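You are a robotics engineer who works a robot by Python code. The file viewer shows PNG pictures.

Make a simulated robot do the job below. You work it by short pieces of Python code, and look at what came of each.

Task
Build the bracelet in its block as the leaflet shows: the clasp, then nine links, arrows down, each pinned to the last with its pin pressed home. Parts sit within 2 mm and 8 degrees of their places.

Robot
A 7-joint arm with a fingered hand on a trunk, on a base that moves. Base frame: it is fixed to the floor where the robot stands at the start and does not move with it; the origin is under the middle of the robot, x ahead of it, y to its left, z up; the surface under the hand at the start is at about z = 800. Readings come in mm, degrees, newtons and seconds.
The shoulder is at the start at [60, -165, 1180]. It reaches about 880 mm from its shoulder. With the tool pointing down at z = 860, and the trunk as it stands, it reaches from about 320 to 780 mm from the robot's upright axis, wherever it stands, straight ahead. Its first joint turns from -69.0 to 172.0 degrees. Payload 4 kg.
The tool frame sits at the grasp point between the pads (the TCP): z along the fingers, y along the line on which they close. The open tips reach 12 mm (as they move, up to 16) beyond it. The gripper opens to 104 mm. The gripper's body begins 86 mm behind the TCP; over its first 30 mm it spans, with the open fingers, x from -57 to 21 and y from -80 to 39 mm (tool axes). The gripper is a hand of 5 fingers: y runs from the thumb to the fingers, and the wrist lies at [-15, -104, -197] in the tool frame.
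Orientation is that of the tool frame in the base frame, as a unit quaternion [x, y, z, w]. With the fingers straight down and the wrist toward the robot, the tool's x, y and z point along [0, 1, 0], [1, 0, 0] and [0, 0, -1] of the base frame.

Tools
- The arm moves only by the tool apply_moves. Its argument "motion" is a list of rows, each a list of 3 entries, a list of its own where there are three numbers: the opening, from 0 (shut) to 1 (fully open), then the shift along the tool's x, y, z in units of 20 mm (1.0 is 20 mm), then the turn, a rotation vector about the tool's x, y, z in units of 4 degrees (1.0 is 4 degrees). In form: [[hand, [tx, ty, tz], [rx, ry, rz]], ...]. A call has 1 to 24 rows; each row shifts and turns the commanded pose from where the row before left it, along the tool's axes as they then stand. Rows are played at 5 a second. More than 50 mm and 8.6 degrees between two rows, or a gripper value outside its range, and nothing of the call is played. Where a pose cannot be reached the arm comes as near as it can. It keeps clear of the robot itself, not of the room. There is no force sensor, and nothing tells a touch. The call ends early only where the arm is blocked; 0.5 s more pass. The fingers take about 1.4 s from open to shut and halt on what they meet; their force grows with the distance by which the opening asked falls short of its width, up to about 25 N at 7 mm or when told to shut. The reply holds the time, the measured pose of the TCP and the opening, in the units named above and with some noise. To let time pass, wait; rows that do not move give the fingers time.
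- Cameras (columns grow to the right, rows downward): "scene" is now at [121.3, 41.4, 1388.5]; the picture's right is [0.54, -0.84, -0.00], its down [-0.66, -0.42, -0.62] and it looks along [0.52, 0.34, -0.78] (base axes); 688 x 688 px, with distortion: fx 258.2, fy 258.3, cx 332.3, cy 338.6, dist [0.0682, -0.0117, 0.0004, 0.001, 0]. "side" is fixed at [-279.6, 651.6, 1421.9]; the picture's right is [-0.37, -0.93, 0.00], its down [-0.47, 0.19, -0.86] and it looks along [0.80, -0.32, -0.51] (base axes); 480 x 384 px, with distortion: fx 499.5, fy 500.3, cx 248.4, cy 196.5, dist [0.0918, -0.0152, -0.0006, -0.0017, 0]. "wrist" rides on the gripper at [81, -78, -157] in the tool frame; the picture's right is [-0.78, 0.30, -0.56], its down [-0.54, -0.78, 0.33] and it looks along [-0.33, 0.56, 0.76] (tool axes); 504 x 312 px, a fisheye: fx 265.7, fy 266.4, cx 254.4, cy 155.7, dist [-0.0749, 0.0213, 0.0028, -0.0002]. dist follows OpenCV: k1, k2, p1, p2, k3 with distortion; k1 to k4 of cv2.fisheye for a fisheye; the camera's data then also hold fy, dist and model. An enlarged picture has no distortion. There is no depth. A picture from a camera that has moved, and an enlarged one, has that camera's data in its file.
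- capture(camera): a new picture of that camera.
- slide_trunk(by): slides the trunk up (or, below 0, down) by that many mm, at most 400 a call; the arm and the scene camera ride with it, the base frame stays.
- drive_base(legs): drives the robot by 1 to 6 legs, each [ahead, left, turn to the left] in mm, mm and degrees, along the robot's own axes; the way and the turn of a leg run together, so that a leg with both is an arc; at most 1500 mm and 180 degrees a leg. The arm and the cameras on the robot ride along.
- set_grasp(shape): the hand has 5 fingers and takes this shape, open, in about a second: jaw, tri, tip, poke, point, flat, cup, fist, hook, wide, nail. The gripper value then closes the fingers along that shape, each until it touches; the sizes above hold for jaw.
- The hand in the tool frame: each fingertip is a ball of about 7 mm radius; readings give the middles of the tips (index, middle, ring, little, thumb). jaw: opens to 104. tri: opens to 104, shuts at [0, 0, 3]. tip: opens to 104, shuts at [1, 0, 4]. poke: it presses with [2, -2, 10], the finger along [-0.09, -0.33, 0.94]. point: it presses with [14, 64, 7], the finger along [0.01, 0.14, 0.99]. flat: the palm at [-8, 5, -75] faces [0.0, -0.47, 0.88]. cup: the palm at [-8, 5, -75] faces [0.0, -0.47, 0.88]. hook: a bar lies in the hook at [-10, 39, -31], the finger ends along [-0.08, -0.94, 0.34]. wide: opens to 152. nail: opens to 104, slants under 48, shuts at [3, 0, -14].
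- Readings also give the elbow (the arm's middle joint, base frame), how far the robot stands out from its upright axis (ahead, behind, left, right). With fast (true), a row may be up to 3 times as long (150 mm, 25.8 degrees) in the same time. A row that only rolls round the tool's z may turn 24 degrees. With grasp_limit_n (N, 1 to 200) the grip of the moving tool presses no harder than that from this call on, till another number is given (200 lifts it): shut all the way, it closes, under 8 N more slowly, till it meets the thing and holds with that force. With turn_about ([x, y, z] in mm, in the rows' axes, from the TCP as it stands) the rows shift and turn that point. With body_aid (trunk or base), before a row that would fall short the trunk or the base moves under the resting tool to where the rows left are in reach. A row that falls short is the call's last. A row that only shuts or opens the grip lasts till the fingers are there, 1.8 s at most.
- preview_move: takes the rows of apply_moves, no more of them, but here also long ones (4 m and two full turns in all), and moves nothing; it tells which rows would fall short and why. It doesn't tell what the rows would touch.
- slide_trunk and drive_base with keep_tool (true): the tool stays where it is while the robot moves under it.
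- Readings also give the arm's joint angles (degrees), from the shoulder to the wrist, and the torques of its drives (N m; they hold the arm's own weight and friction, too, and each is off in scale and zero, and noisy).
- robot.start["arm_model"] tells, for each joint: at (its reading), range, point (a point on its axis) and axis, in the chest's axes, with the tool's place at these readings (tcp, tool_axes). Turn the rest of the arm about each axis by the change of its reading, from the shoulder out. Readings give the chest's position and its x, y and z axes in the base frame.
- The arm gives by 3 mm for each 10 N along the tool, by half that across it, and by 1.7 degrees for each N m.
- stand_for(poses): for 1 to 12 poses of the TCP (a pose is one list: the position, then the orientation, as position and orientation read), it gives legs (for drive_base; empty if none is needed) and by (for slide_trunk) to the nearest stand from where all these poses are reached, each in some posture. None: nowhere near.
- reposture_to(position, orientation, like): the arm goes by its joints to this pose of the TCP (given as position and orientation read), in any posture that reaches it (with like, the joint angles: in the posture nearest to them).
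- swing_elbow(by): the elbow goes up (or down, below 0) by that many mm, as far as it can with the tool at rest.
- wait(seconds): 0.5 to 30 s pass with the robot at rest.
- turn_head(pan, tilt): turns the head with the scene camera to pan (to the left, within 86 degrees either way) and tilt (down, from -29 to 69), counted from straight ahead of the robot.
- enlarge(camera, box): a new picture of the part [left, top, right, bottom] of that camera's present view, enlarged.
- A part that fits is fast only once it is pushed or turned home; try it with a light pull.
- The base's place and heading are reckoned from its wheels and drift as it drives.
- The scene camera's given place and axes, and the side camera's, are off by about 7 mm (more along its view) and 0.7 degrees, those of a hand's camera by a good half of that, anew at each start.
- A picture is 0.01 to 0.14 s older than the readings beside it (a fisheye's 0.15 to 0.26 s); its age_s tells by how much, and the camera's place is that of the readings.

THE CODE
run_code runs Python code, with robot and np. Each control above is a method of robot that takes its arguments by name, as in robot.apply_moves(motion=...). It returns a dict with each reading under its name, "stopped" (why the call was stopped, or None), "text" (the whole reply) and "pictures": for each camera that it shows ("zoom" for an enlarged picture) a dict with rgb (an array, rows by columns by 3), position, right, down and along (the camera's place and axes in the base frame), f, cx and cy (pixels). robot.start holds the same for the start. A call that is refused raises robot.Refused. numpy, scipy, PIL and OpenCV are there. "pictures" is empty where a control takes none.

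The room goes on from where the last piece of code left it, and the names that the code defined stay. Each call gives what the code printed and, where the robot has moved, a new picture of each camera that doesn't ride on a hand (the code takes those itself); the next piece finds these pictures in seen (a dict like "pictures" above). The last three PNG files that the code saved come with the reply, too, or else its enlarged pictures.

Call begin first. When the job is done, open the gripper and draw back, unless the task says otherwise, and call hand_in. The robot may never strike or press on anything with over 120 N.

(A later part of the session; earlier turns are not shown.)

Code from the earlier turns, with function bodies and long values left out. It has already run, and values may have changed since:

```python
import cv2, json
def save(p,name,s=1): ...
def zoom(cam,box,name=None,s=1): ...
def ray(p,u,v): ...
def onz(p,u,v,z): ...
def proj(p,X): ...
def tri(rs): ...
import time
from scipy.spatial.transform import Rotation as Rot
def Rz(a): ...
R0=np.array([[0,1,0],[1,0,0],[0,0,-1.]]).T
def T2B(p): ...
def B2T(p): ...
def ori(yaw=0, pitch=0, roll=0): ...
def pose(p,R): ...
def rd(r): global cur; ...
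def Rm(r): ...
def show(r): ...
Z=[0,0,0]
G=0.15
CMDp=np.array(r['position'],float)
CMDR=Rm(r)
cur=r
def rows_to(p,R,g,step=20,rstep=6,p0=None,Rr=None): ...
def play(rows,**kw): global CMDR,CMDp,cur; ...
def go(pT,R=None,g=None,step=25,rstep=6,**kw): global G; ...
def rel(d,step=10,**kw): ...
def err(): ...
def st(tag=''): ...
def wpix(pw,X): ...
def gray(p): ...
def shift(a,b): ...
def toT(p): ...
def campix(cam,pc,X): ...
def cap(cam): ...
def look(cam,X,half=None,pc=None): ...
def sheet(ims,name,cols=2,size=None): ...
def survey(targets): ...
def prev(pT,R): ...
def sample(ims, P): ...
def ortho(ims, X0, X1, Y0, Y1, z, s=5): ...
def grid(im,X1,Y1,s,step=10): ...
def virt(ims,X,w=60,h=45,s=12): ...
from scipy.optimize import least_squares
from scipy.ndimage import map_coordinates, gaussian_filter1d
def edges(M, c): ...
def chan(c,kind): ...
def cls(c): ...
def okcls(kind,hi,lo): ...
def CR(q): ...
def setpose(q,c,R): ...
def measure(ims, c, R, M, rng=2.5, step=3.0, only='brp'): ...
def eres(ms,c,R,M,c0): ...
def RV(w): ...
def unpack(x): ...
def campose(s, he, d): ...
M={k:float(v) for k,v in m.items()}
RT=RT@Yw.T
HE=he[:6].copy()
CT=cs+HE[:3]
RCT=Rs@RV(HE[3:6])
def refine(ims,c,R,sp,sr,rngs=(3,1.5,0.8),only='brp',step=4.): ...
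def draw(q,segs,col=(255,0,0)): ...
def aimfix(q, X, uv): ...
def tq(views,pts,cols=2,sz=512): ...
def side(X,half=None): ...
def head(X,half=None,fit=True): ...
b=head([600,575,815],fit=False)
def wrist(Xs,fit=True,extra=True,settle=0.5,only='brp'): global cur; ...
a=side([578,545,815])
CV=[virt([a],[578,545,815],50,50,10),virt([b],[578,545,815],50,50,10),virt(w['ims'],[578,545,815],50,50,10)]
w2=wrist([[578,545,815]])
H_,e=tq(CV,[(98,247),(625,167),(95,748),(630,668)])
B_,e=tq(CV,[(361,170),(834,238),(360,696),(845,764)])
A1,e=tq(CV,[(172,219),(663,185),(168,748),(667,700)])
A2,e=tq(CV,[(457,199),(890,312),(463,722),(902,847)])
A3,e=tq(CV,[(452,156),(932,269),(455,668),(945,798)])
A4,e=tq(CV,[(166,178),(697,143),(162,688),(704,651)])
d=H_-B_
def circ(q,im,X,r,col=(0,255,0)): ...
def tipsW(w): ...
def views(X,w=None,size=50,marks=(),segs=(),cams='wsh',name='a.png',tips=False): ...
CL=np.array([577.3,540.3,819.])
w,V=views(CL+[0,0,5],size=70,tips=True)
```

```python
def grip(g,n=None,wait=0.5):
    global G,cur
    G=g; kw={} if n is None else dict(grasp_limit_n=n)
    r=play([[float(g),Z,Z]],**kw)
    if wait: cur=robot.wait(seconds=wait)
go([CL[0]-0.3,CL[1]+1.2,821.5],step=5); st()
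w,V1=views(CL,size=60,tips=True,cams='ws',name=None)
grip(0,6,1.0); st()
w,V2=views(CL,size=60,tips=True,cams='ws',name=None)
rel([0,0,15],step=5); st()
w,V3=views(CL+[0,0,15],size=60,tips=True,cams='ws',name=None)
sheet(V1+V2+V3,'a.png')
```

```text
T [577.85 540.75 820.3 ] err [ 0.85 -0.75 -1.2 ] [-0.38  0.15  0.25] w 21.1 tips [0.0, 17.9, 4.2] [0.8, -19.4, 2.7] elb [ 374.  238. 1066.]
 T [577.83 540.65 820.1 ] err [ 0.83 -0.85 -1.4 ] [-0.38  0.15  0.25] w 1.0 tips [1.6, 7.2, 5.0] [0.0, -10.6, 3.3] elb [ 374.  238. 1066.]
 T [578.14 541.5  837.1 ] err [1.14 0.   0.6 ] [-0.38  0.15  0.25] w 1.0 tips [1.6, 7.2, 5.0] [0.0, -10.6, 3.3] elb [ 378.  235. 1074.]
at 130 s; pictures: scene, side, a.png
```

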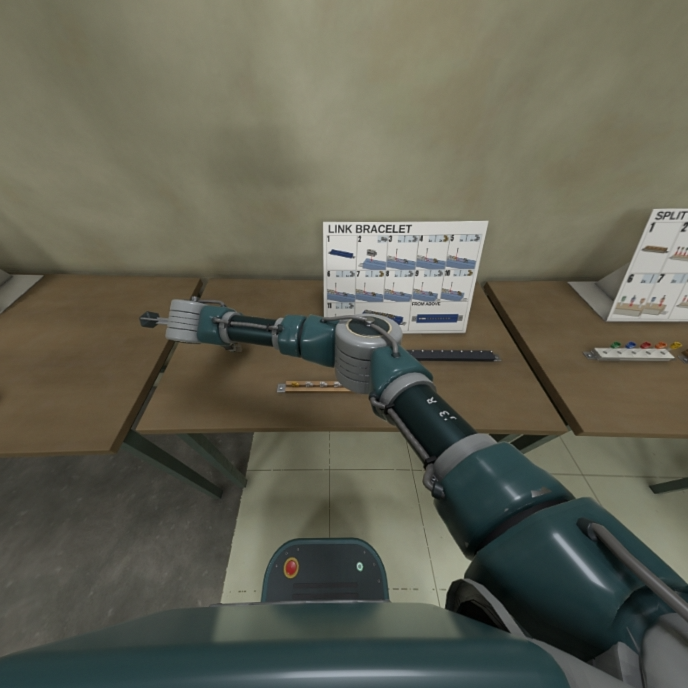

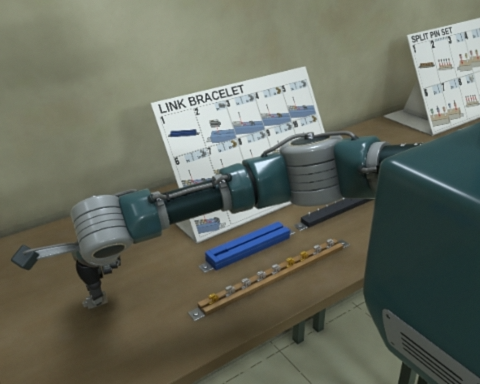

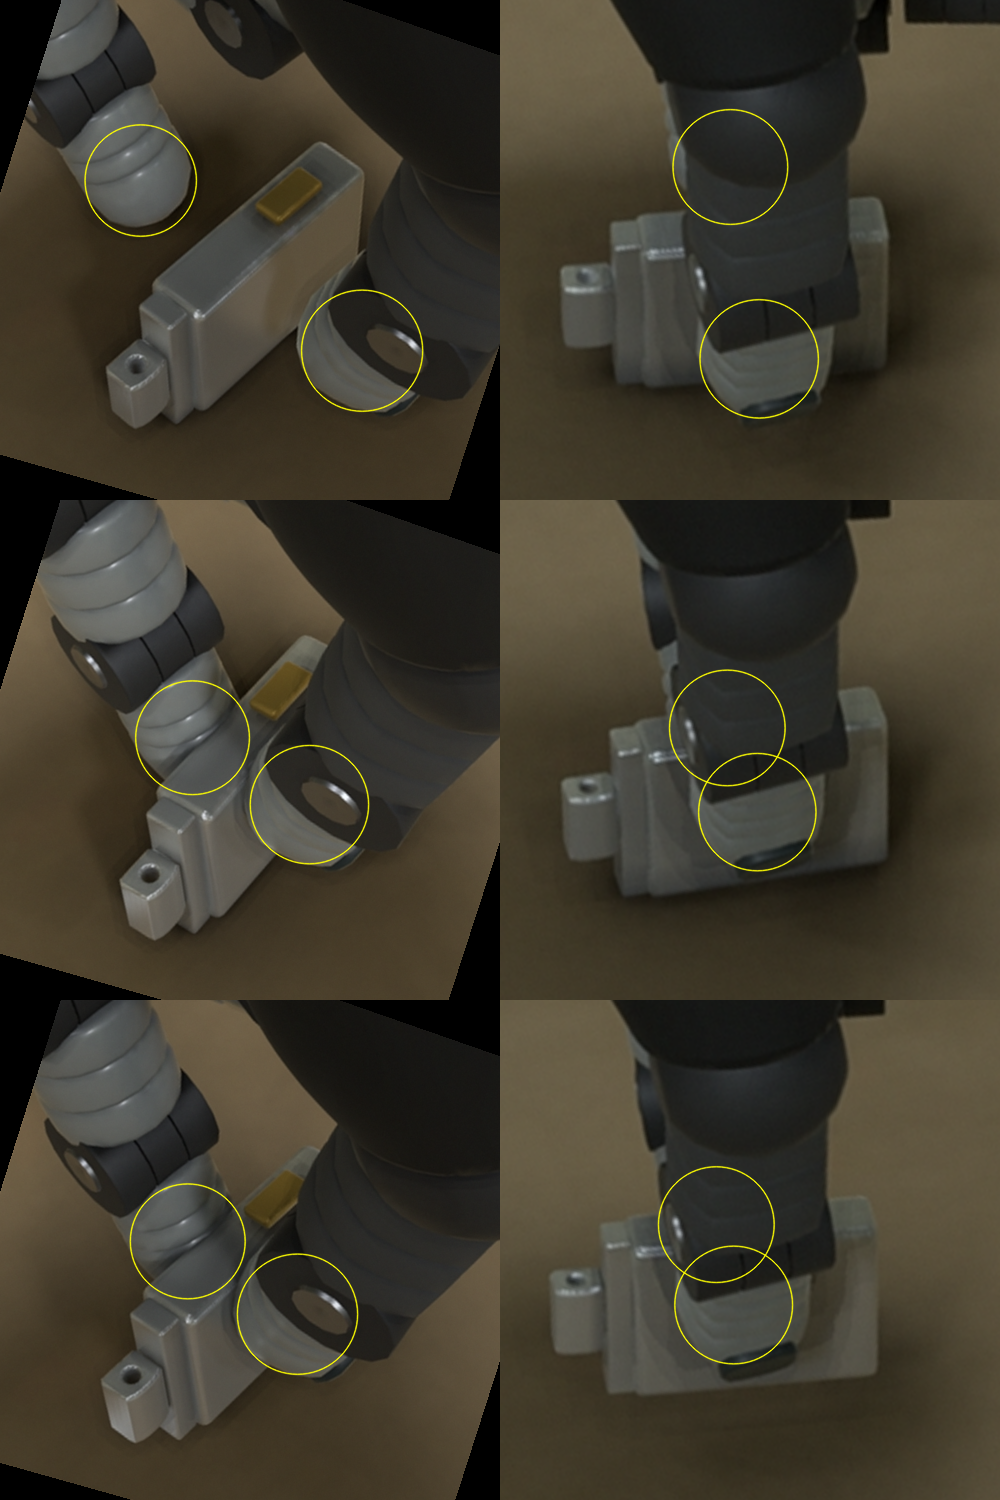

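```python
import itertools
CLASP=dict(boxes=[((-4,-15,0),(4,15,22),1.0),((-2.5,14,0),(2.5,18.3,22),0.3),((-2.5,18,6.1),(2.5,24.3,15.9),0.7),((-2.2,-9.1,21),(2.2,-1,22.9),0.4)],holes=[(0,21.3,15.6)],lines=[])
# link: origin under the fork hole on the floor; y toward the fork (left)
ARW=[(-2.3,-7.5,14.9),(-2.3,-7.5,11.0),(-2.3,-7.5,7.6)]
LINK=dict(boxes=[((-2.4,-9.0,16.1),(2.4,2.95,22),0.6),((-2.4,-15.2,6.2),(2.4,-3.2,15.9),0.6),((-2.4,-9.0,0),(2.4,2.95,6),0.6)],holes=[(0,0,21.75),(0,-12.15,15.7),(0,0,6.0)],lines=[])
def raybox(o,D,lo,hi):
    # segments o->o+D (n,3): True if they pass through the box before the end
    with np.errstate(all='ignore'):
        t1=(lo-o)/D;t2=(hi-o)/D
    a=np.minimum(t1,t2).max(-1);b=np.maximum(t1,t2).min(-1)
    return (a<b)&(a<1)&(b>0)
def segdist(o,P,a,b):
    ts=np.linspace(0,1,12); C=a+ts[:,None]*(b-a); D=P-o; L=np.linalg.norm(D,axis=1,keepdims=True); U=D/L
    t=np.clip(U@(C-o).T,0,L-1.0); return np.linalg.norm(o+t[...,None]*U[:,None,:]-C[None],axis=-1).min(1)
def fingers(w):
    if w is None: return []
    ti,th=w['tips'][0],w['tips'][4]; F=lambda v:w['p']+w['R']@np.array(v,float)
    return [(F(ti+[0,0,-1]),F(ti+[1,6,-16]),7.3),(F(ti+[1,6,-16]),F(ti+[3,14,-50]),9.5),(F(th+[0,0,-1]),F(th+[-1,-8,-12]),8),(F(th+[-1,-8,-14]),F(th+[-3,-10,-40]),11.3),(F(th+[-3,-10,-40]),F(th+[-5,-15,-70]),16)]
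def statics():
    m=M; return [(np.array([m['bx']-20,m['bR'],800]),np.array([m['bx']-3.6,m['bL'],m['bt']])),(np.array([m['rx']-14,m['rR'],800]),np.array([m['rx']-3.6,m['rL'],m['rt']]))]+OCC
OCC=[]
def visible(P,c,part,p,R,caps,skip=None):
    ok=np.ones(len(P),bool); ol=R.T@(c-p); D=(P-p)@R-ol
    for k,(lo,hi,r) in enumerate(part['boxes']):
        if k!=skip: ok&=~raybox(ol,D*0.9995,np.array(lo)-(0.15 if skip is not None else -0.5),np.array(hi)+(0.15 if skip is not None else -0.5))
    for lo,hi in statics(): ok&=~raybox(c,P-c,lo,hi)
    for a,b,r in caps: ok&=segdist(c,P,a,b)>r+0.4
    return ok
def silh(part,c,p,R,caps,step=0.7):
    # object-frame points on the outline with outward normals
    ol=R.T@(c-p); out=[]
    for k,(lo,hi,r) in enumerate(part['boxes']):
        lo=np.array(lo)+r;hi=np.array(hi)-r
        for ax in range(3):
            i,j=[a for a in range(3) if a!=ax]
            for si,sj in itertools.product((-1,1),(-1,1)):
                A=lo.copy();A[i]=hi[i] if si>0 else lo[i];A[j]=hi[j] if sj>0 else lo[j];B=A.copy();B[ax]=hi[ax]
                v=ol-A
                if (v[i]*si>0)==(v[j]*sj>0): continue
                T=np.eye(3)[ax]; n=np.cross(T,v); n/=np.linalg.norm(n)
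                if n[i]*si+n[j]*sj<0: n=-n
                m=max(2,int((hi[ax]-lo[ax])/step)); Pl=A+((np.arange(m)+.5)/m)[:,None]*(B-A)+r*n
                Pw=p+Pl@R.T; ok=visible(Pw,c,part,p,R,caps,k)
                # not against another box of the same part
                for kk,(l2,h2,r2) in enumerate(part['boxes']):
                    if kk!=k and not part.get('inner'): ok&=~raybox(ol,(Pl-ol)*1.5,np.array(l2)-.2,np.array(h2)+.2)
                out+=[(x,T,n) for x in Pl[ok]]
    return out
def darkspot(q,uv,s,rng):
    im=cv2.cvtColor(q.get('raw',q['rgb']),cv2.COLOR_RGB2GRAY).astype(np.float32); l=np.log(im+15)
    d=cv2.GaussianBlur(l,(0,0),1.3*s)-cv2.GaussianBlur(l,(0,0),0.5*s)
    r=int(rng*s)+1; u0,v0=int(round(uv[0])),int(round(uv[1]))
    if min(u0,v0)<r+1 or u0>im.shape[1]-r-2 or v0>im.shape[0]-r-2: return None
    wv=d[v0-r:v0+r+1,u0-r:u0+r+1]; j,i=np.unravel_index(wv.argmax(),wv.shape)
    if i in(0,2*r) or j in(0,2*r) or wv.max()<0.08: return None
    return np.array([u0-r+i,v0-r+j],float)
def fitpart(part,V,p,R,w=None,sp=3.,sr=8.,rngs=(1.6,1.0,0.6,0.4),holes=True):
    p=np.array(p,float);p0,R0_=p.copy(),R.copy();x=np.zeros(6);caps=fingers(w); piv=np.array(part.get('piv',(0,0,15.)))
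    def PR(x):
        Rn=RV(x[3:])@R0_; return p0+R0_@piv-Rn@piv+x[:3],Rn
    for rng in rngs:
        p,R=PR(x); obs=[]
        for vi,q in enumerate(V):
            c=q['position']; D=np.linalg.norm(p-c); s=q['f']/D; img=q.get('raw',q['rgb']); sg=0.12 if D<400 else 0.2; blur=(0.12 if D<400 else 0.25)*s
            for X,T,n in silh(part,c,p,R,caps):
                Pw=p+R@X; uv=proj(q,Pw); nn=proj(q,Pw+R@n)-uv; nn/=np.linalg.norm(nn); tt=np.array([-nn[1],nn[0]])
                Rp=int(rng*s)+5; a=np.arange(-Rp,Rp+1.); b=np.linspace(-.3,.3,5)*s
                g=(uv+a[:,None,None]*nn+b[None,:,None]*tt).astype(np.float32)
                if g.min()<0 or g[...,0].max()>img.shape[1]-1 or g[...,1].max()>img.shape[0]-1: continue
                pr=np.log(cv2.remap(img,g[...,0],g[...,1],cv2.INTER_LINEAR).astype(float).mean(1)+15)
                ft=np.c_[pr.mean(1)*0.6,(pr[:,0]-pr[:,2])*1.5]
                d=np.linalg.norm(gaussian_filter1d(ft,max(1,blur),axis=0,order=1),axis=1)*s
                dd=d*np.exp(-0.5*(a/(rng*s*0.9))**2); dd[:4]=0;dd[-4:]=0; j=dd.argmax()
                while 4<j<len(d)-5 and max(d[j-1],d[j+1])>d[j]: j+=1 if d[j+1]>d[j-1] else -1
                if j<=4 or j>=len(d)-5 or d[j]<0.12: continue
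                o=a[j]+0.5*(d[j-1]-d[j+1])/(d[j-1]-2*d[j]+d[j+1]-1e-9); obs.append((vi,X,uv+o*nn,nn,s,sg*2))
            if holes:
                for h in part['holes']:
                    Pw=p+R@np.array(h)
                    if not visible((Pw+R@[0,0,.6]+np.array([[0,0,0],[1,0,0],[-1,0,0],[0,1,0],[0,-1,0.]])),c,part,p,R,caps).all(): continue
                    m=darkspot(q,proj(q,Pw),s,max(rng,0.7))
                    if m is not None:
                        for nn in np.eye(2): obs.append((vi,np.array(h,float),m,nn,s,sg*(1 if D<400 else 1.5)))
        VI=np.array([o[0] for o in obs]);XS=np.array([o[1] for o in obs]);MS_=np.array([o[2] for o in obs]);NS=np.array([o[3] for o in obs]);SS=np.array([o[4] for o in obs]);SG=np.array([o[5] for o in obs])
        def res(x):
            p,R=PR(x); Pw=p+XS@R.T; uv=np.zeros((len(XS),2))
            for vi,q in enumerate(V):
                if (VI==vi).any(): uv[VI==vi]=proj(q,Pw[VI==vi])
            return ((uv-MS_)*NS).sum(1)/SS
        def f(x):
            e=res(x); sc=rng*0.35
            return np.r_[np.sign(e)*sc*np.sqrt(np.log1p((e/sc)**2))/SG,x[:3]/sp,x[3:]/sr]
        sol=least_squares(f,x); x=sol.x
    p,R=PR(x); e=res(x)
    return p,R,dict(n=[int((VI==i).sum()) for i in range(len(V))],med=round(float(np.median(abs(e))),3),sd=np.sqrt(np.diag(np.linalg.inv(sol.jac.T@sol.jac))),inl=int((abs(e)<0.2).sum()))
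def overlay(part,q,p,R,w=None):
    im=q.get('raw',q['rgb']).copy(); caps=fingers(w)
    for X,T,n in silh(dict(part,inner=True),q['position'],p,R,caps,0.5):
        u=proj(q,p+R@X); cv2.circle(im,(int(round(u[0])),int(round(u[1]))),1,(255,0,0),-1)
    for h in part['holes']: circ(q,im,p+R@np.array(h),0.3)
    return im
def rv(R): return Rot.from_matrix(R).as_rotvec(degrees=True)
X=np.array([576.5,541,829.])
w,V=views(X,size=50,cams='ws',name=None)
Rg=Rz(-12); pg=np.array([576.2,539.5,817.5])
a=tri([ray(V3[0],131,376),ray(V3[1],75,278)]);print(a)
pg=a[0]-Rg@np.array(CLASP['holes'][0])
p,R,inf=fitpart(CLASP,V,pg,Rg,w); print(p,rv(R),inf)
sheet([overlay(CLASP,q,p,R,w) for q in V],'a.png')
```

```text
(array([578.66, 561.67, 832.59]), [0.16824769731452133, 0.16824769731437494])
[575.06 540.7  816.95] [ 0.22  5.17 -5.79] {'n': [71, 127], 'med': 0.049, 'sd': array([0.14, 0.07, 0.15, 0.41, 0.3 , 0.42]), 'inl': 167}
at 130 s; pictures: scene, side, a.png
```

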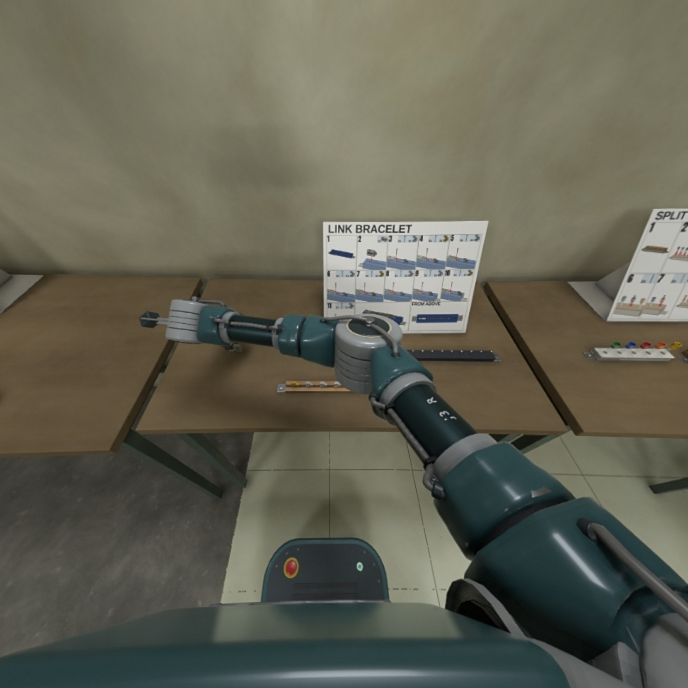

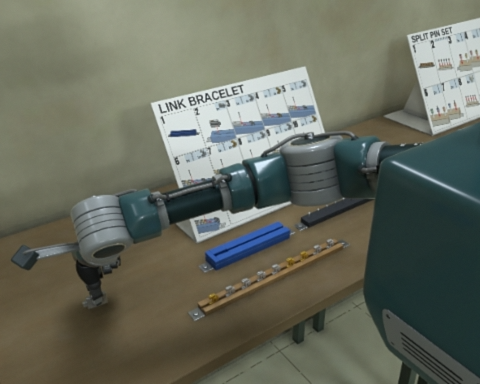

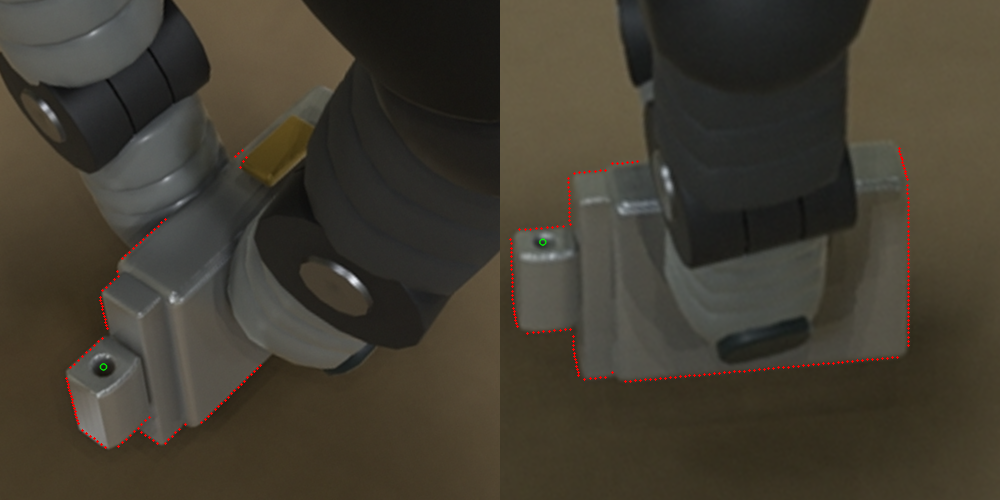

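```python
def inhand(w,p,R): return w['R'].T@(p-w['p']),w['R'].T@R
def handfor(H,pt,Rt):
    Rh=Rt@H[1].T; return np.array(pt,float)-Rh@H[0],RT@Rh
HC_=inhand(w,p,R); print(HC_[0])
rel([0,0,35],step=10)
ph,Rh=handfor(HC_,[530,455,840],Rz(0)); go(ph,Rh,step=15)
ph,Rh=handfor(HC_,[530,455,840],Rz(130)); print(prev(ph,Rh)[:80]); go(ph,Rh,step=15,rstep=5)
ph,Rh=handfor(HC_,[530,455,808],Rz(130)); go(ph,Rh,step=8); st()
w,V=views([530,455,819],size=55,cams='wsh',name=None)
p,R,inf=fitpart(CLASP,V[:2],w['p']+w['R']@HC_[0],w['R']@HC_[1],w); print(p,rv(R@Rz(-130)),inf)
sheet([overlay(CLASP,q,p,R,w) for q in V],'a.png')
```

```text
[-1.51 -2.29 20.34]
every row is in reach
fingertips at the last pose, as now bent (base frame): [[3
 T [530.17 454.84 827.9 ] err [ 1.73  0.43 -0.56] [-0.28  0.31  0.18] w 0.8 tips [1.0, 7.4, 5.3] [-0.3, -11.3, 3.0] elb [ 394.  143. 1079.]
[530.52 455.31 809.12] [ 3.33  3.32 -0.1 ] {'n': [88, 128], 'med': 0.098, 'sd': array([0.06, 0.06, 0.08, 0.33, 0.26, 0.26]), 'inl': 171}
at 141 s; pictures: scene, side, a.png
```

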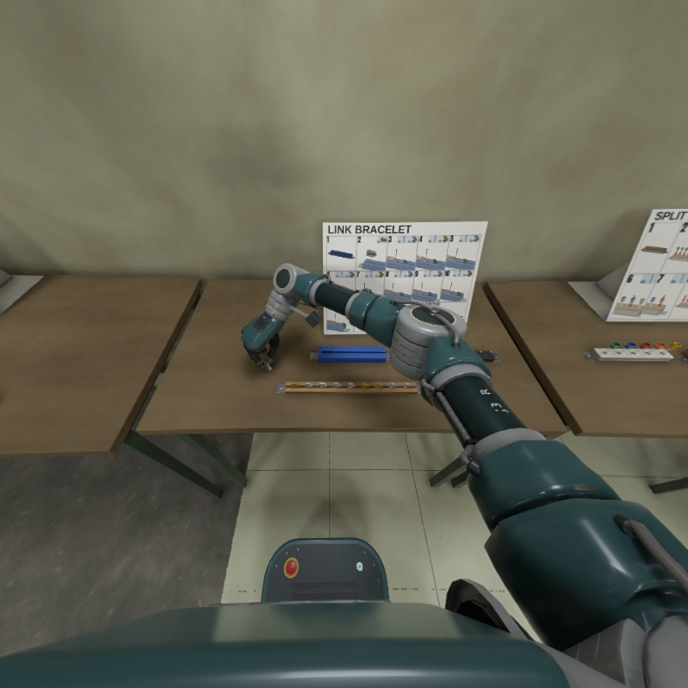

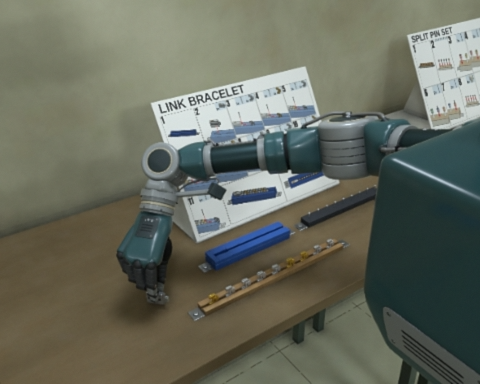

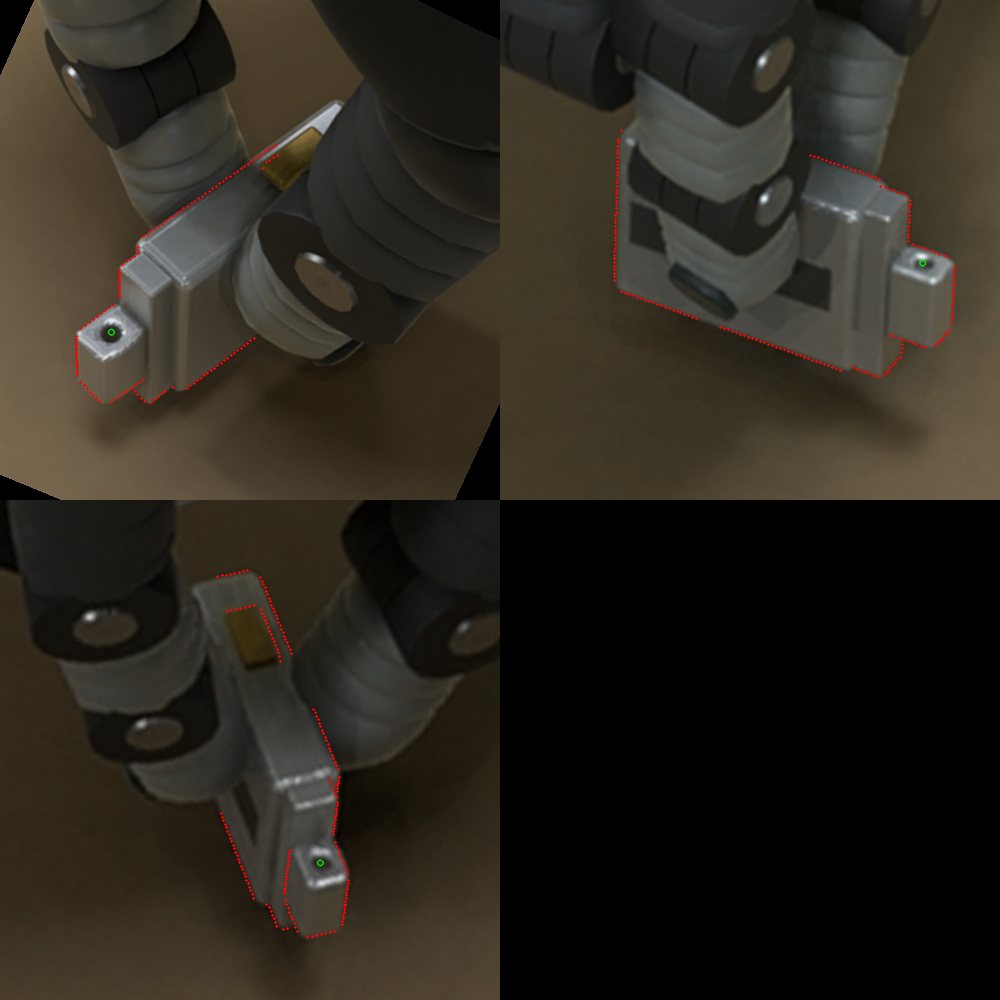

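```python
def nudge(p,R,pt,Rt,step=3,rstep=3):
    # move the commanded pose by the rigid motion that takes the part from (p,R) to (pt,Rt)
    dR=Rt@R.T; c=B2T(CMDp); return go(np.array(pt,float)+dR@(c-p),RT@dR@RT.T@CMDR,step=step,rstep=rstep)
nudge(p,R,[530.5,455.3,804.5],Rz(130))
w,V=views([530,455,816],size=55,cams='wsh',name=None)
p,R,inf=fitpart(CLASP,V,[530.5,455.3,804.5],Rz(130),w); print(p,rv(R@Rz(-130)),inf)
nudge(p,R,[p[0],p[1],801.3],Rz(130),step=1.5)
w,V=views([530,455,814],size=55,cams='wsh',name=None)
p,R,inf=fitpart(CLASP,V,[p[0],p[1],802],Rz(130),w); print(p,rv(R@Rz(-130)),inf); st()
sheet([overlay(CLASP,q,p,R,w) for q in V],'a.png')
```

```text
[530.93 454.53 805.33] [ 0.32 -0.45  0.39] {'n': [85, 114, 88], 'med': 0.08, 'sd': array([0.05, 0.05, 0.08, 0.28, 0.26, 0.19]), 'inl': 219}
[531.25 455.1  802.01] [ 0.07 -0.01  0.19] {'n': [76, 126, 87], 'med': 0.075, 'sd': array([0.05, 0.05, 0.08, 0.27, 0.26, 0.19]), 'inl': 223}
 T [530.75 455.51 821.3 ] err [ 3.3  -0.13  1.6 ] [-0.04 -0.01 -0.3 ] w 0.8 tips [1.1, 6.5, 3.6] [-0.3, -11.3, 3.0] elb [ 398.  144. 1085.]
at 144 s; pictures: scene, side, a.png
```

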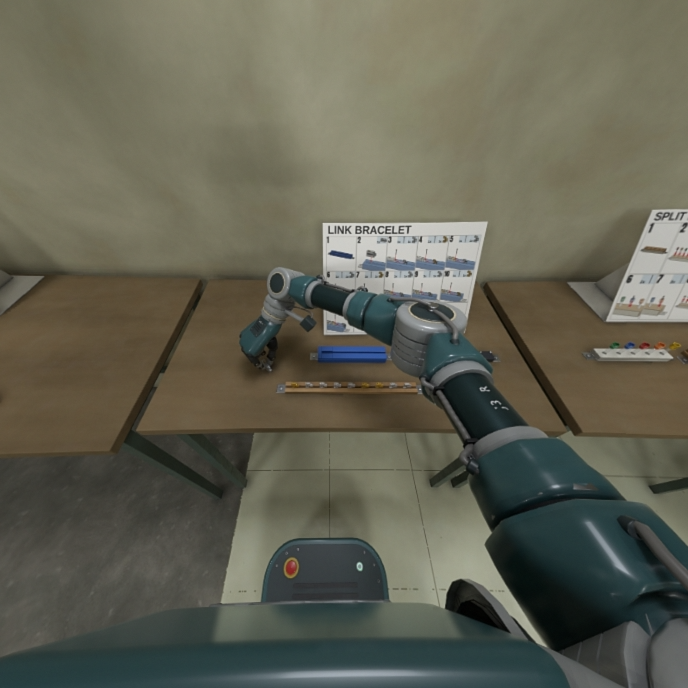

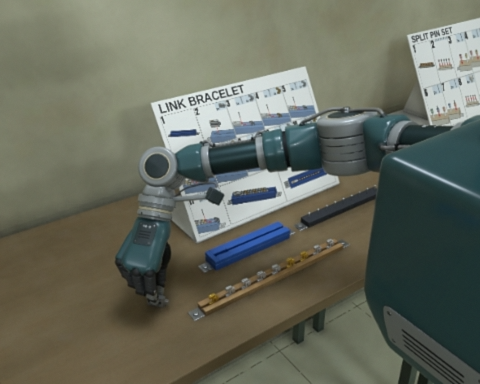

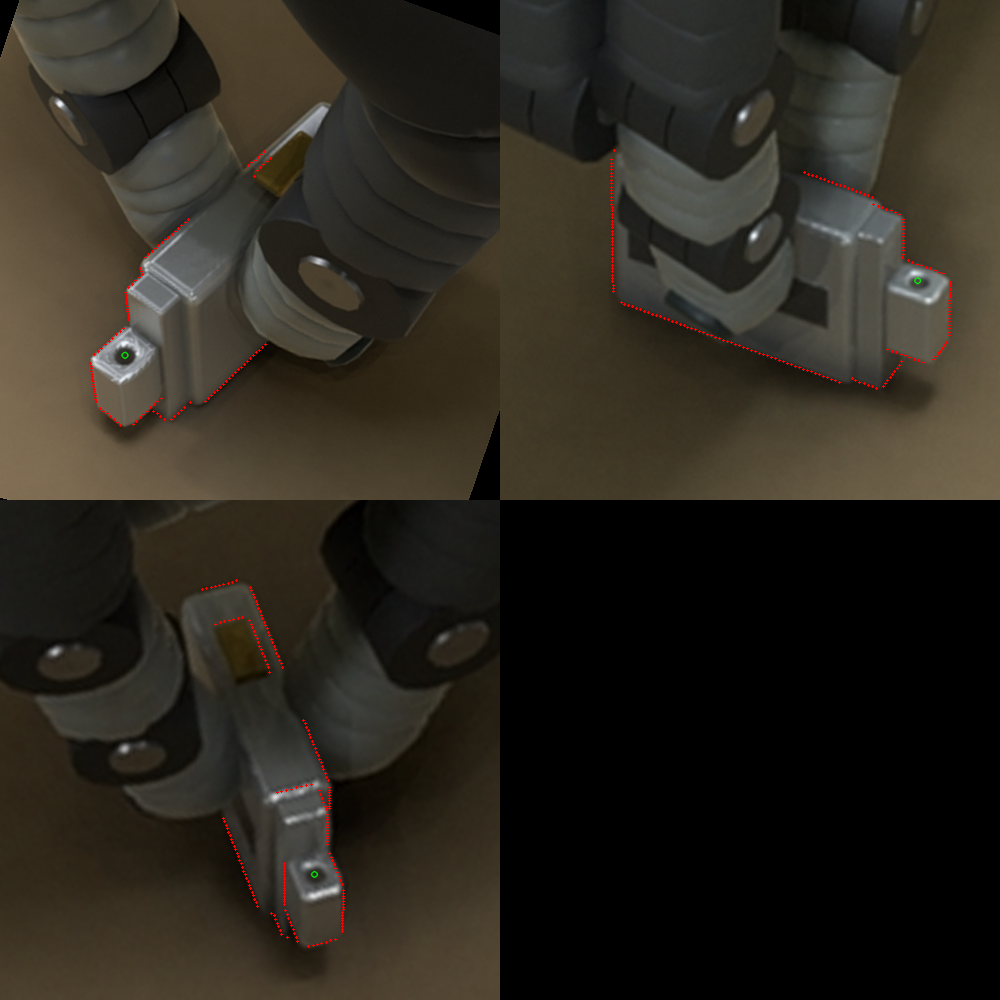

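```python
print('inhand',inhand(w,p,R)[0],rv(inhand(w,p,R)[1]@R0.T))
play([[0.06,Z,Z],[0.12,Z,Z],[0.22,Z,Z]]); grip(0.22)
rel([0,0,50],step=10)
go([531,455,875],ori(40),rstep=6)
print(prev([531,455,875],ori(-50,0,-6))[:200])
go([531,455,875],ori(-50,0,-6),rstep=6); st()
w,V=views([531,455,814],size=55,cams='wsh',name=None)
p,R,inf=fitpart(CLASP,V,[531.2,455.1,802],Rz(130),w); print(p,rv(R@Rz(-130)),inf)
sheet([overlay(CLASP,q,p,R,w) for q in V],'a.png')
```

```text
inhand [-1.85 -1.45 19.51] [ 0.24  0.11 -1.81]
every row is in reach
fingertips at the last pose, as now bent (base frame): [[418.0, 560.0, 875.0], [392.0, 570.0, 923.0], [379.0, 558.0, 932.0], [371.0, 551.0, 938.0], [388.0, 583.0, 872.0]]
 T [531.5  453.98 876.8 ] err [ 0.5  -1.02  1.8 ] [-0.12  0.31 -0.04] w 23.5 tips [-0.3, 17.0, 4.1] [-1.0, -20.2, 2.3] elb [ 389.  226. 1097.]
[532.36 453.91 800.82] [-3.57 -1.12  0.37] {'n': [136, 140, 113], 'med': 0.118, 'sd': array([0.04, 0.06, 0.1 , 0.29, 0.27, 0.16]), 'inl': 260}
at 157 s; pictures: scene, side, a.png
```

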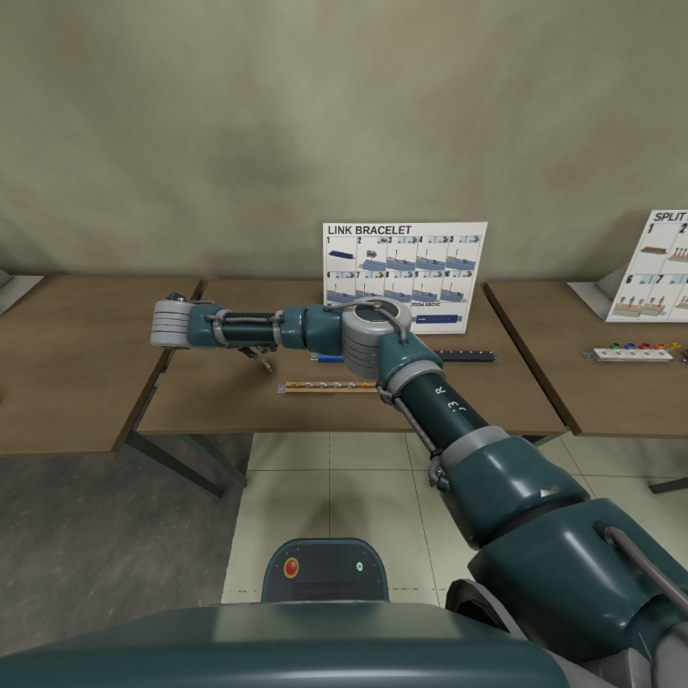

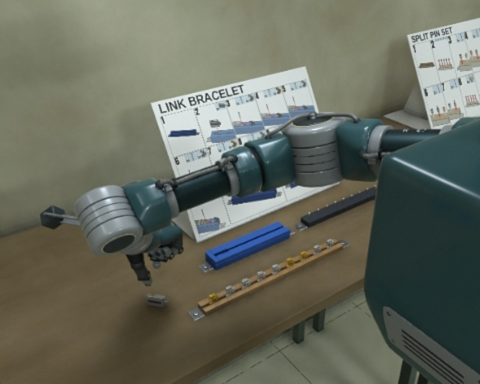

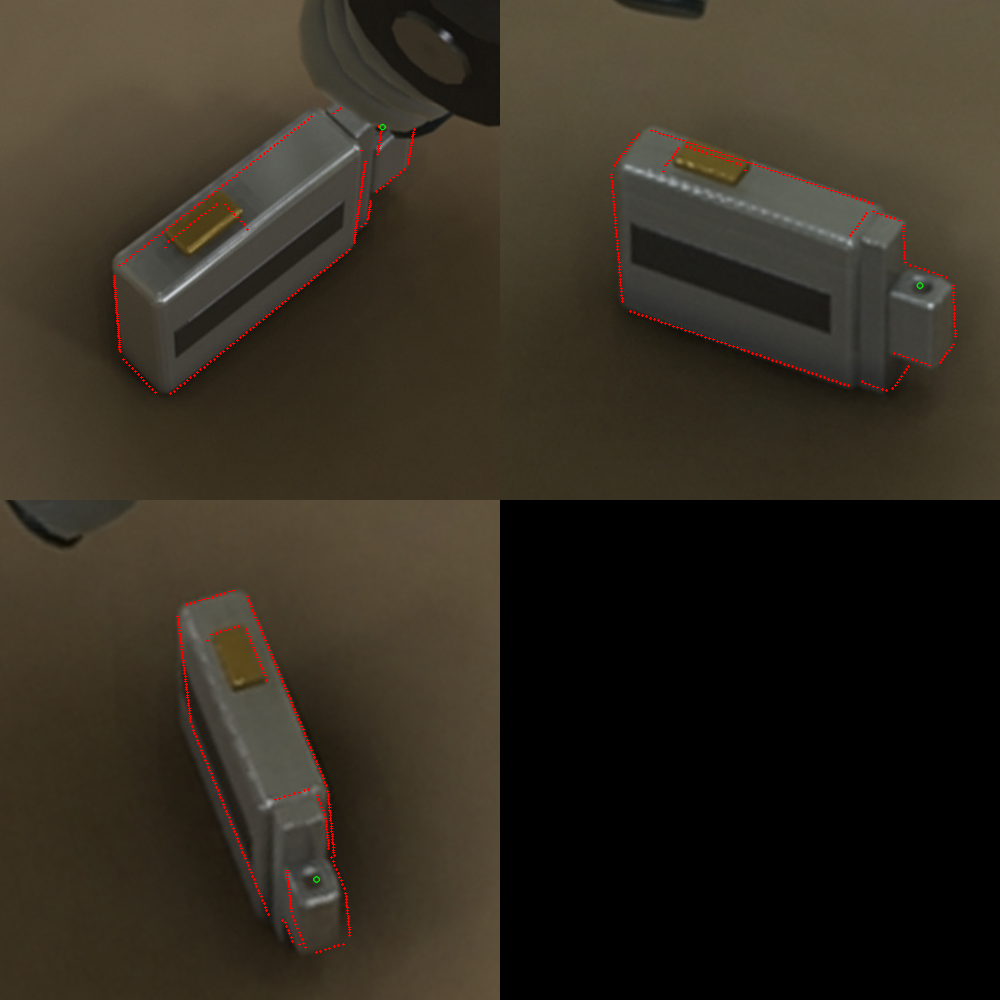

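```python
def fitpart(part,V,p,R,w=None,sp=3.,sr=8.,rngs=(1.6,1.0,0.6,0.4),holes=True,so=None,starts=1,fixrot=False):
    p=np.array(p,float);p0,R0_=p.copy(),R.copy();caps=fingers(w); piv=np.array(part.get('piv',(0,0,15.)));nv=len(V)
    if so is None:
        so=[]
        for q in V:
            D=np.linalg.norm(q['position']-p)
            so.append((0.1 if (w is None or w['inf']['n']>40) else 0.8) if D<400 else 0.2)
    so=np.repeat(so,2)
    def PR(x):
        Rn=RV(x[3:6])@R0_; return p0+R0_@piv-Rn@piv+x[:3],Rn
    best=None; rs=np.random.RandomState(0)
    for stt in range(starts):
      x=np.zeros(6+2*nv)
      if stt: x[:3]=rs.randn(3)*np.minimum(sp,0.8); x[3:6]=rs.randn(3)*np.minimum(sr,3)
      for rng in rngs:
        p,R=PR(x); obs=[]
        for vi,q in enumerate(V):
            c=q['position']; D=np.linalg.norm(p-c); s=q['f']/D; img=q.get('raw',q['rgb']); sg=0.12 if D<400 else 0.2; blur=(0.12 if D<400 else 0.25)*s; off=x[6+2*vi:8+2*vi]*s
            for X,T,n in silh(part,c,p,R,caps):
                Pw=p+R@X; uv=proj(q,Pw); nn=proj(q,Pw+R@n)-uv; nn/=np.linalg.norm(nn); tt=np.array([-nn[1],nn[0]]); uv=uv+off
                Rp=int(rng*s)+5; a=np.arange(-Rp,Rp+1.); b=np.linspace(-.3,.3,5)*s
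                g=(uv+a[:,None,None]*nn+b[None,:,None]*tt).astype(np.float32)
                if g.min()<0 or g[...,0].max()>img.shape[1]-1 or g[...,1].max()>img.shape[0]-1: continue
                pr=np.log(cv2.remap(img,g[...,0],g[...,1],cv2.INTER_LINEAR).astype(float).mean(1)+15)
                ft=np.c_[pr.mean(1)*0.5,(pr[:,0]-pr[:,2])*1.8]
                d=np.linalg.norm(gaussian_filter1d(ft,max(1,blur),axis=0,order=1),axis=1)*s
                dd=d*np.exp(-0.5*(a/(rng*s*0.9))**2); dd[:4]=0;dd[-4:]=0; j=dd.argmax()
                while 4<j<len(d)-5 and max(d[j-1],d[j+1])>d[j]: j+=1 if d[j+1]>d[j-1] else -1
                if j<=4 or j>=len(d)-5 or d[j]<0.12: continue
                o=a[j]+0.5*(d[j-1]-d[j+1])/(d[j-1]-2*d[j]+d[j+1]-1e-9); obs.append((vi,X,uv+o*nn,nn,s,sg*2))
            if holes:
                for h in part['holes']:
                    Pw=p+R@np.array(h)
                    if not visible((Pw+R@[0,0,.6]+np.array([[0,0,0],[1,0,0],[-1,0,0],[0,1,0],[0,-1,0.]])),c,part,p,R,caps).all(): continue
                    m=darkspot(q,proj(q,Pw)+off,s,max(rng,0.7))
                    if m is not None:
                        for nn in np.eye(2): obs.append((vi,np.array(h,float),m,nn,s,sg*(0.7 if D<400 else 1.2)))
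        VI=np.array([o[0] for o in obs]);XS=np.array([o[1] for o in obs]);MS_=np.array([o[2] for o in obs]);NS=np.array([o[3] for o in obs]);SS=np.array([o[4] for o in obs]);SG=np.array([o[5] for o in obs])
        def res(x):
            p,R=PR(x); Pw=p+XS@R.T; uv=np.zeros((len(XS),2))
            for vi,q in enumerate(V):
                if (VI==vi).any(): uv[VI==vi]=proj(q,Pw[VI==vi])
            return (((uv-MS_)/SS[:,None]+x[6:].reshape(-1,2)[VI])*NS).sum(1)
        def f(x):
            e=res(x); sc=rng*0.35
            return np.r_[np.sign(e)*sc*np.sqrt(np.log1p((e/sc)**2))/SG,x[:3]/sp,x[3:6]/sr,x[6:]/so]
        sol=least_squares(f,x); x=sol.x
      e=res(x); score=(np.exp(-0.5*(e/0.15)**2)*(0.24/SG)).sum()-0.5*((x[6:]/so)**2).sum()-0.5*((x[:3]/sp)**2).sum()-0.5*((x[3:6]/sr)**2).sum()
      inf=dict(n=[int((VI==i).sum()) for i in range(nv)],med=round(float(np.median(abs(e))),3),sd=np.sqrt(np.diag(np.linalg.inv(sol.jac.T@sol.jac)))[:6],inl=int((abs(e)<0.2).sum()),off=x[6:],score=round(score,1))
      if best is None or score>best[0]: best=(score,)+PR(x)+(inf,)
    return best[1:]
t0=time.time();p,R,inf=fitpart(CLASP,V,[531.2,455.1,802],Rz(130),w,starts=4); print(p,rv(R@Rz(-130)),inf,time.time()-t0)
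C=np.array([531.2,455.1,0])+Rz(130)@[0,1.3,0]+Rz(-50)@[1.3,0,0]
go([C[0],C[1],845],ori(-50),step=10); go([C[0],C[1],823],step=6); st()
w,V=views([C[0],C[1],815],size=55,cams='ws',tips=True)
```

```text
[531.46 454.82 801.45] [ 0.39 -0.17  0.46] {'n': [144, 136, 148], 'med': 0.049, 'sd': array([0.31, 0.15, 0.35, 0.22, 0.22, 0.14]), 'inl': 392, 'off': array([-0.76, -0.46,  0.13, -0.04, -0.2 , -0.06]), 'score': np.float64(267.8)} 6.145889520645142
 T [530.36 453.55 824.  ] err [-0.68  0.28  1.  ] [-0.05  0.22  0.13] w 23.5 tips [-0.3, 17.0, 4.1] [-1.0, -20.2, 2.3] elb [ 380.  215. 1074.]
at 160 s; pictures: scene, side, a.png
```

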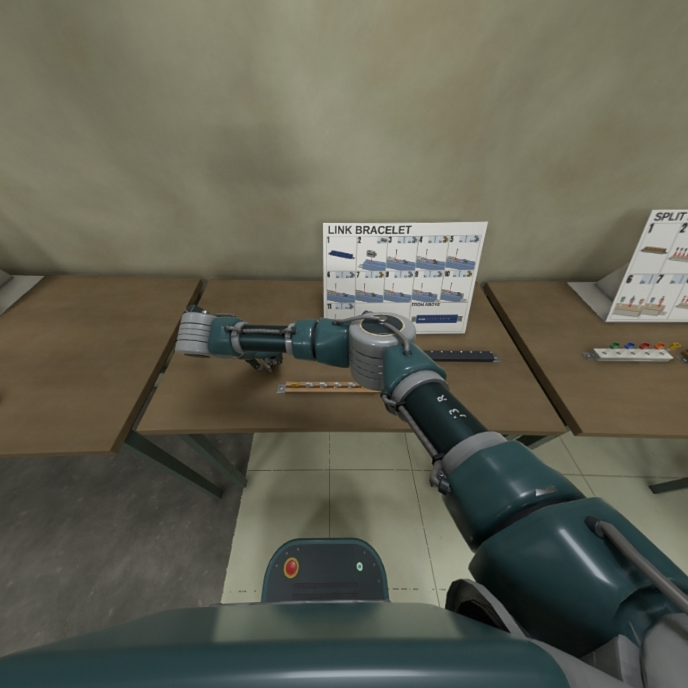

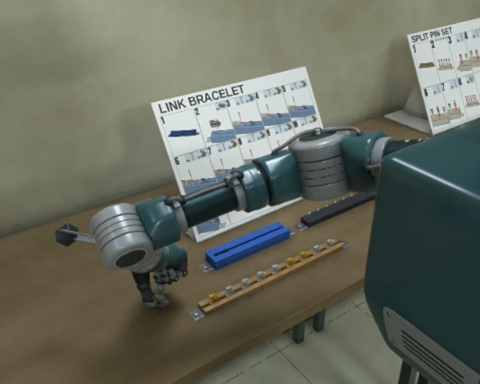

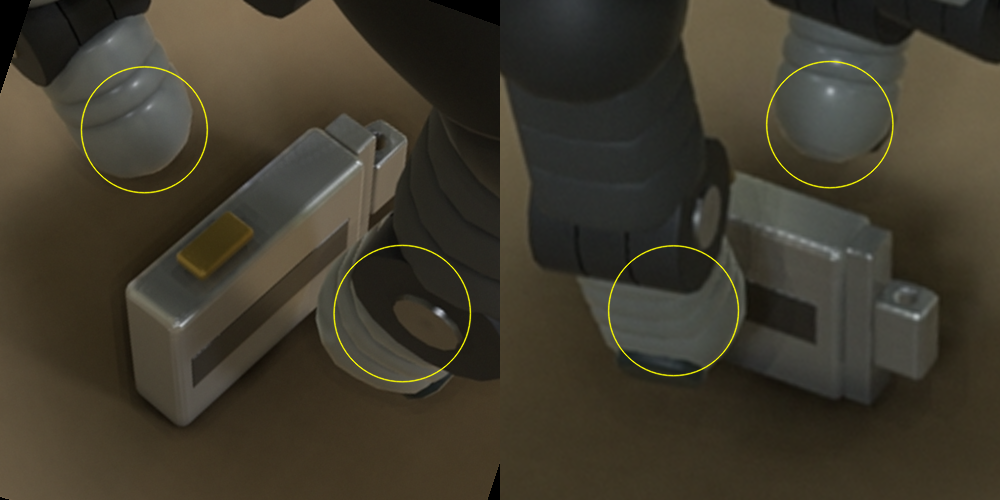

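```python
rel([0,0,-1.8]); grip(0,6,1.0); st()
rel([0,0,12],step=4)
w,V=views([C[0],C[1],826],size=55,cams='wsh',name=None)
p,R,inf=fitpart(CLASP,V[:2],[531.3,455,814],Rz(130),w,starts=4); print(p,rv(R@Rz(-130)),inf)
HC_=inhand(w,p,R); print(HC_[0],rv(HC_[1]@(R0@Rz(180)).T))
sheet([overlay(CLASP,q,p,R,w) for q in V],'a.png')
```

```text
T [530.81 452.09 823.1 ] err [-0.23 -1.18  1.9 ] [0.17 0.27 0.03] w 0.8 tips [1.3, 6.3, 4.9] [-0.7, -10.0, 3.3] elb [ 384.  212. 1073.]
[532.6  455.81 813.8 ] [3.28 2.65 4.37] {'n': [80, 97], 'med': 0.024, 'sd': array([0.68, 0.38, 0.7 , 0.4 , 0.3 , 0.4 ]), 'inl': 164, 'off': array([-0.22, -0.86, -0.04,  0.03]), 'score': np.float64(125.3)}
[ 2.17 -3.25 20.95] [ 4.09  0.28 -4.16]
at 165 s; pictures: scene, side, a.png
```

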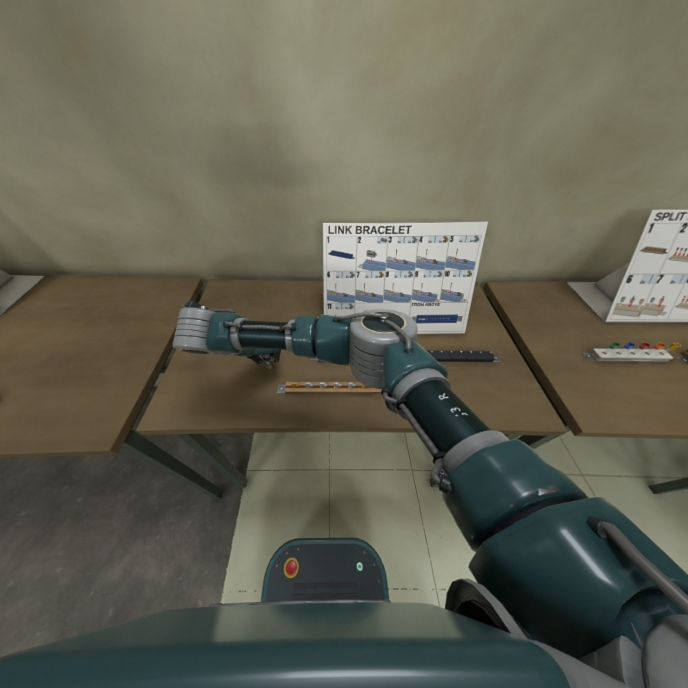

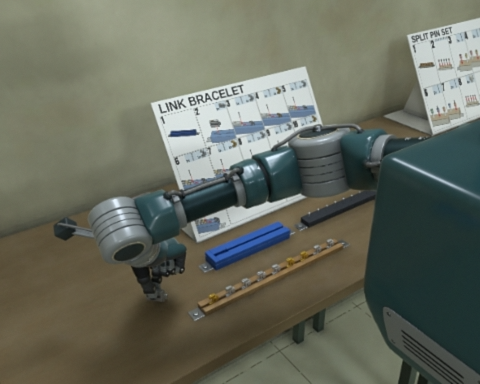

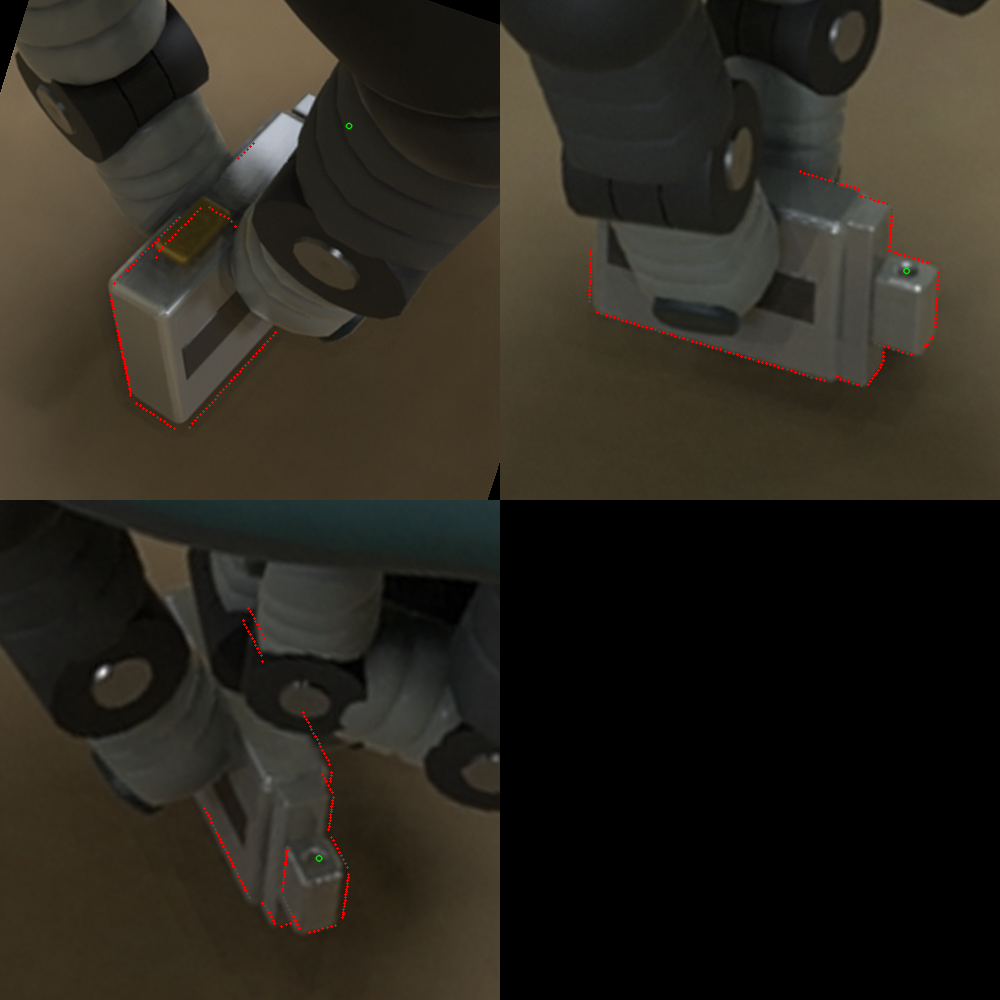

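```python
XB=568.6
rel([0,0,40],step=10)
ph,Rh=handfor(HC_,[XB,294.2,852],Rz(180)); print(prev(ph,Rh)[:60]); go(ph,Rh,step=15,rstep=5)
ph,Rh=handfor(HC_,[XB,294.2,830],Rz(180)); go(ph,Rh,step=6); st()
def meas(part,H,X,size=55,cams='wsh',use=None,starts=3,Rref=np.eye(3),name='a.png',**kw):
    w,V=views(X,size=size,cams=cams,name=None)
    p0,R0_=(w['p']+w['R']@H[0],w['R']@H[1]) if H[2:]==() else H[:2]
    U=V if use is None else [V[i] for i in use]
    p,R,inf=fitpart(part,U,p0,R0_,w,starts=starts,**kw)
    print('part',p,rv(R@Rref.T),'n',inf['n'],'inl',inf['inl'],'sd',inf['sd'],'off',inf['off'],'| hand',w['p'],w['inf']['n'],round(w['inf']['med'],2))
    if name: sheet([overlay(part,q,p,R,w) for q in V],name)
    return w,V,p,R
w,V,p,R=meas(CLASP,HC_,[XB,292,838],Rref=Rz(180))
```

```text
every row is in reach
fingertips at the last pose, as now be
 T [571.91 290.33 851.8 ] err [ 1.72 -1.63  0.67] [ 0.3   0.15 -0.15] w 0.8 tips [1.3, 6.3, 4.9] [1.5, -11.1, 2.8] elb [ 375.  -16. 1123.]
part [570.13 292.4  830.64] [ 0.68  0.62 -4.43] n [70, 97, 14] inl 161 sd [0.32 0.24 0.47 0.39 0.33 0.45] off [-0.    0.    0.01 -0.   -0.    0.  ] | hand [570.95 289.82 851.74] 98 1.02
at 170 s; pictures: scene, side, a.png
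```

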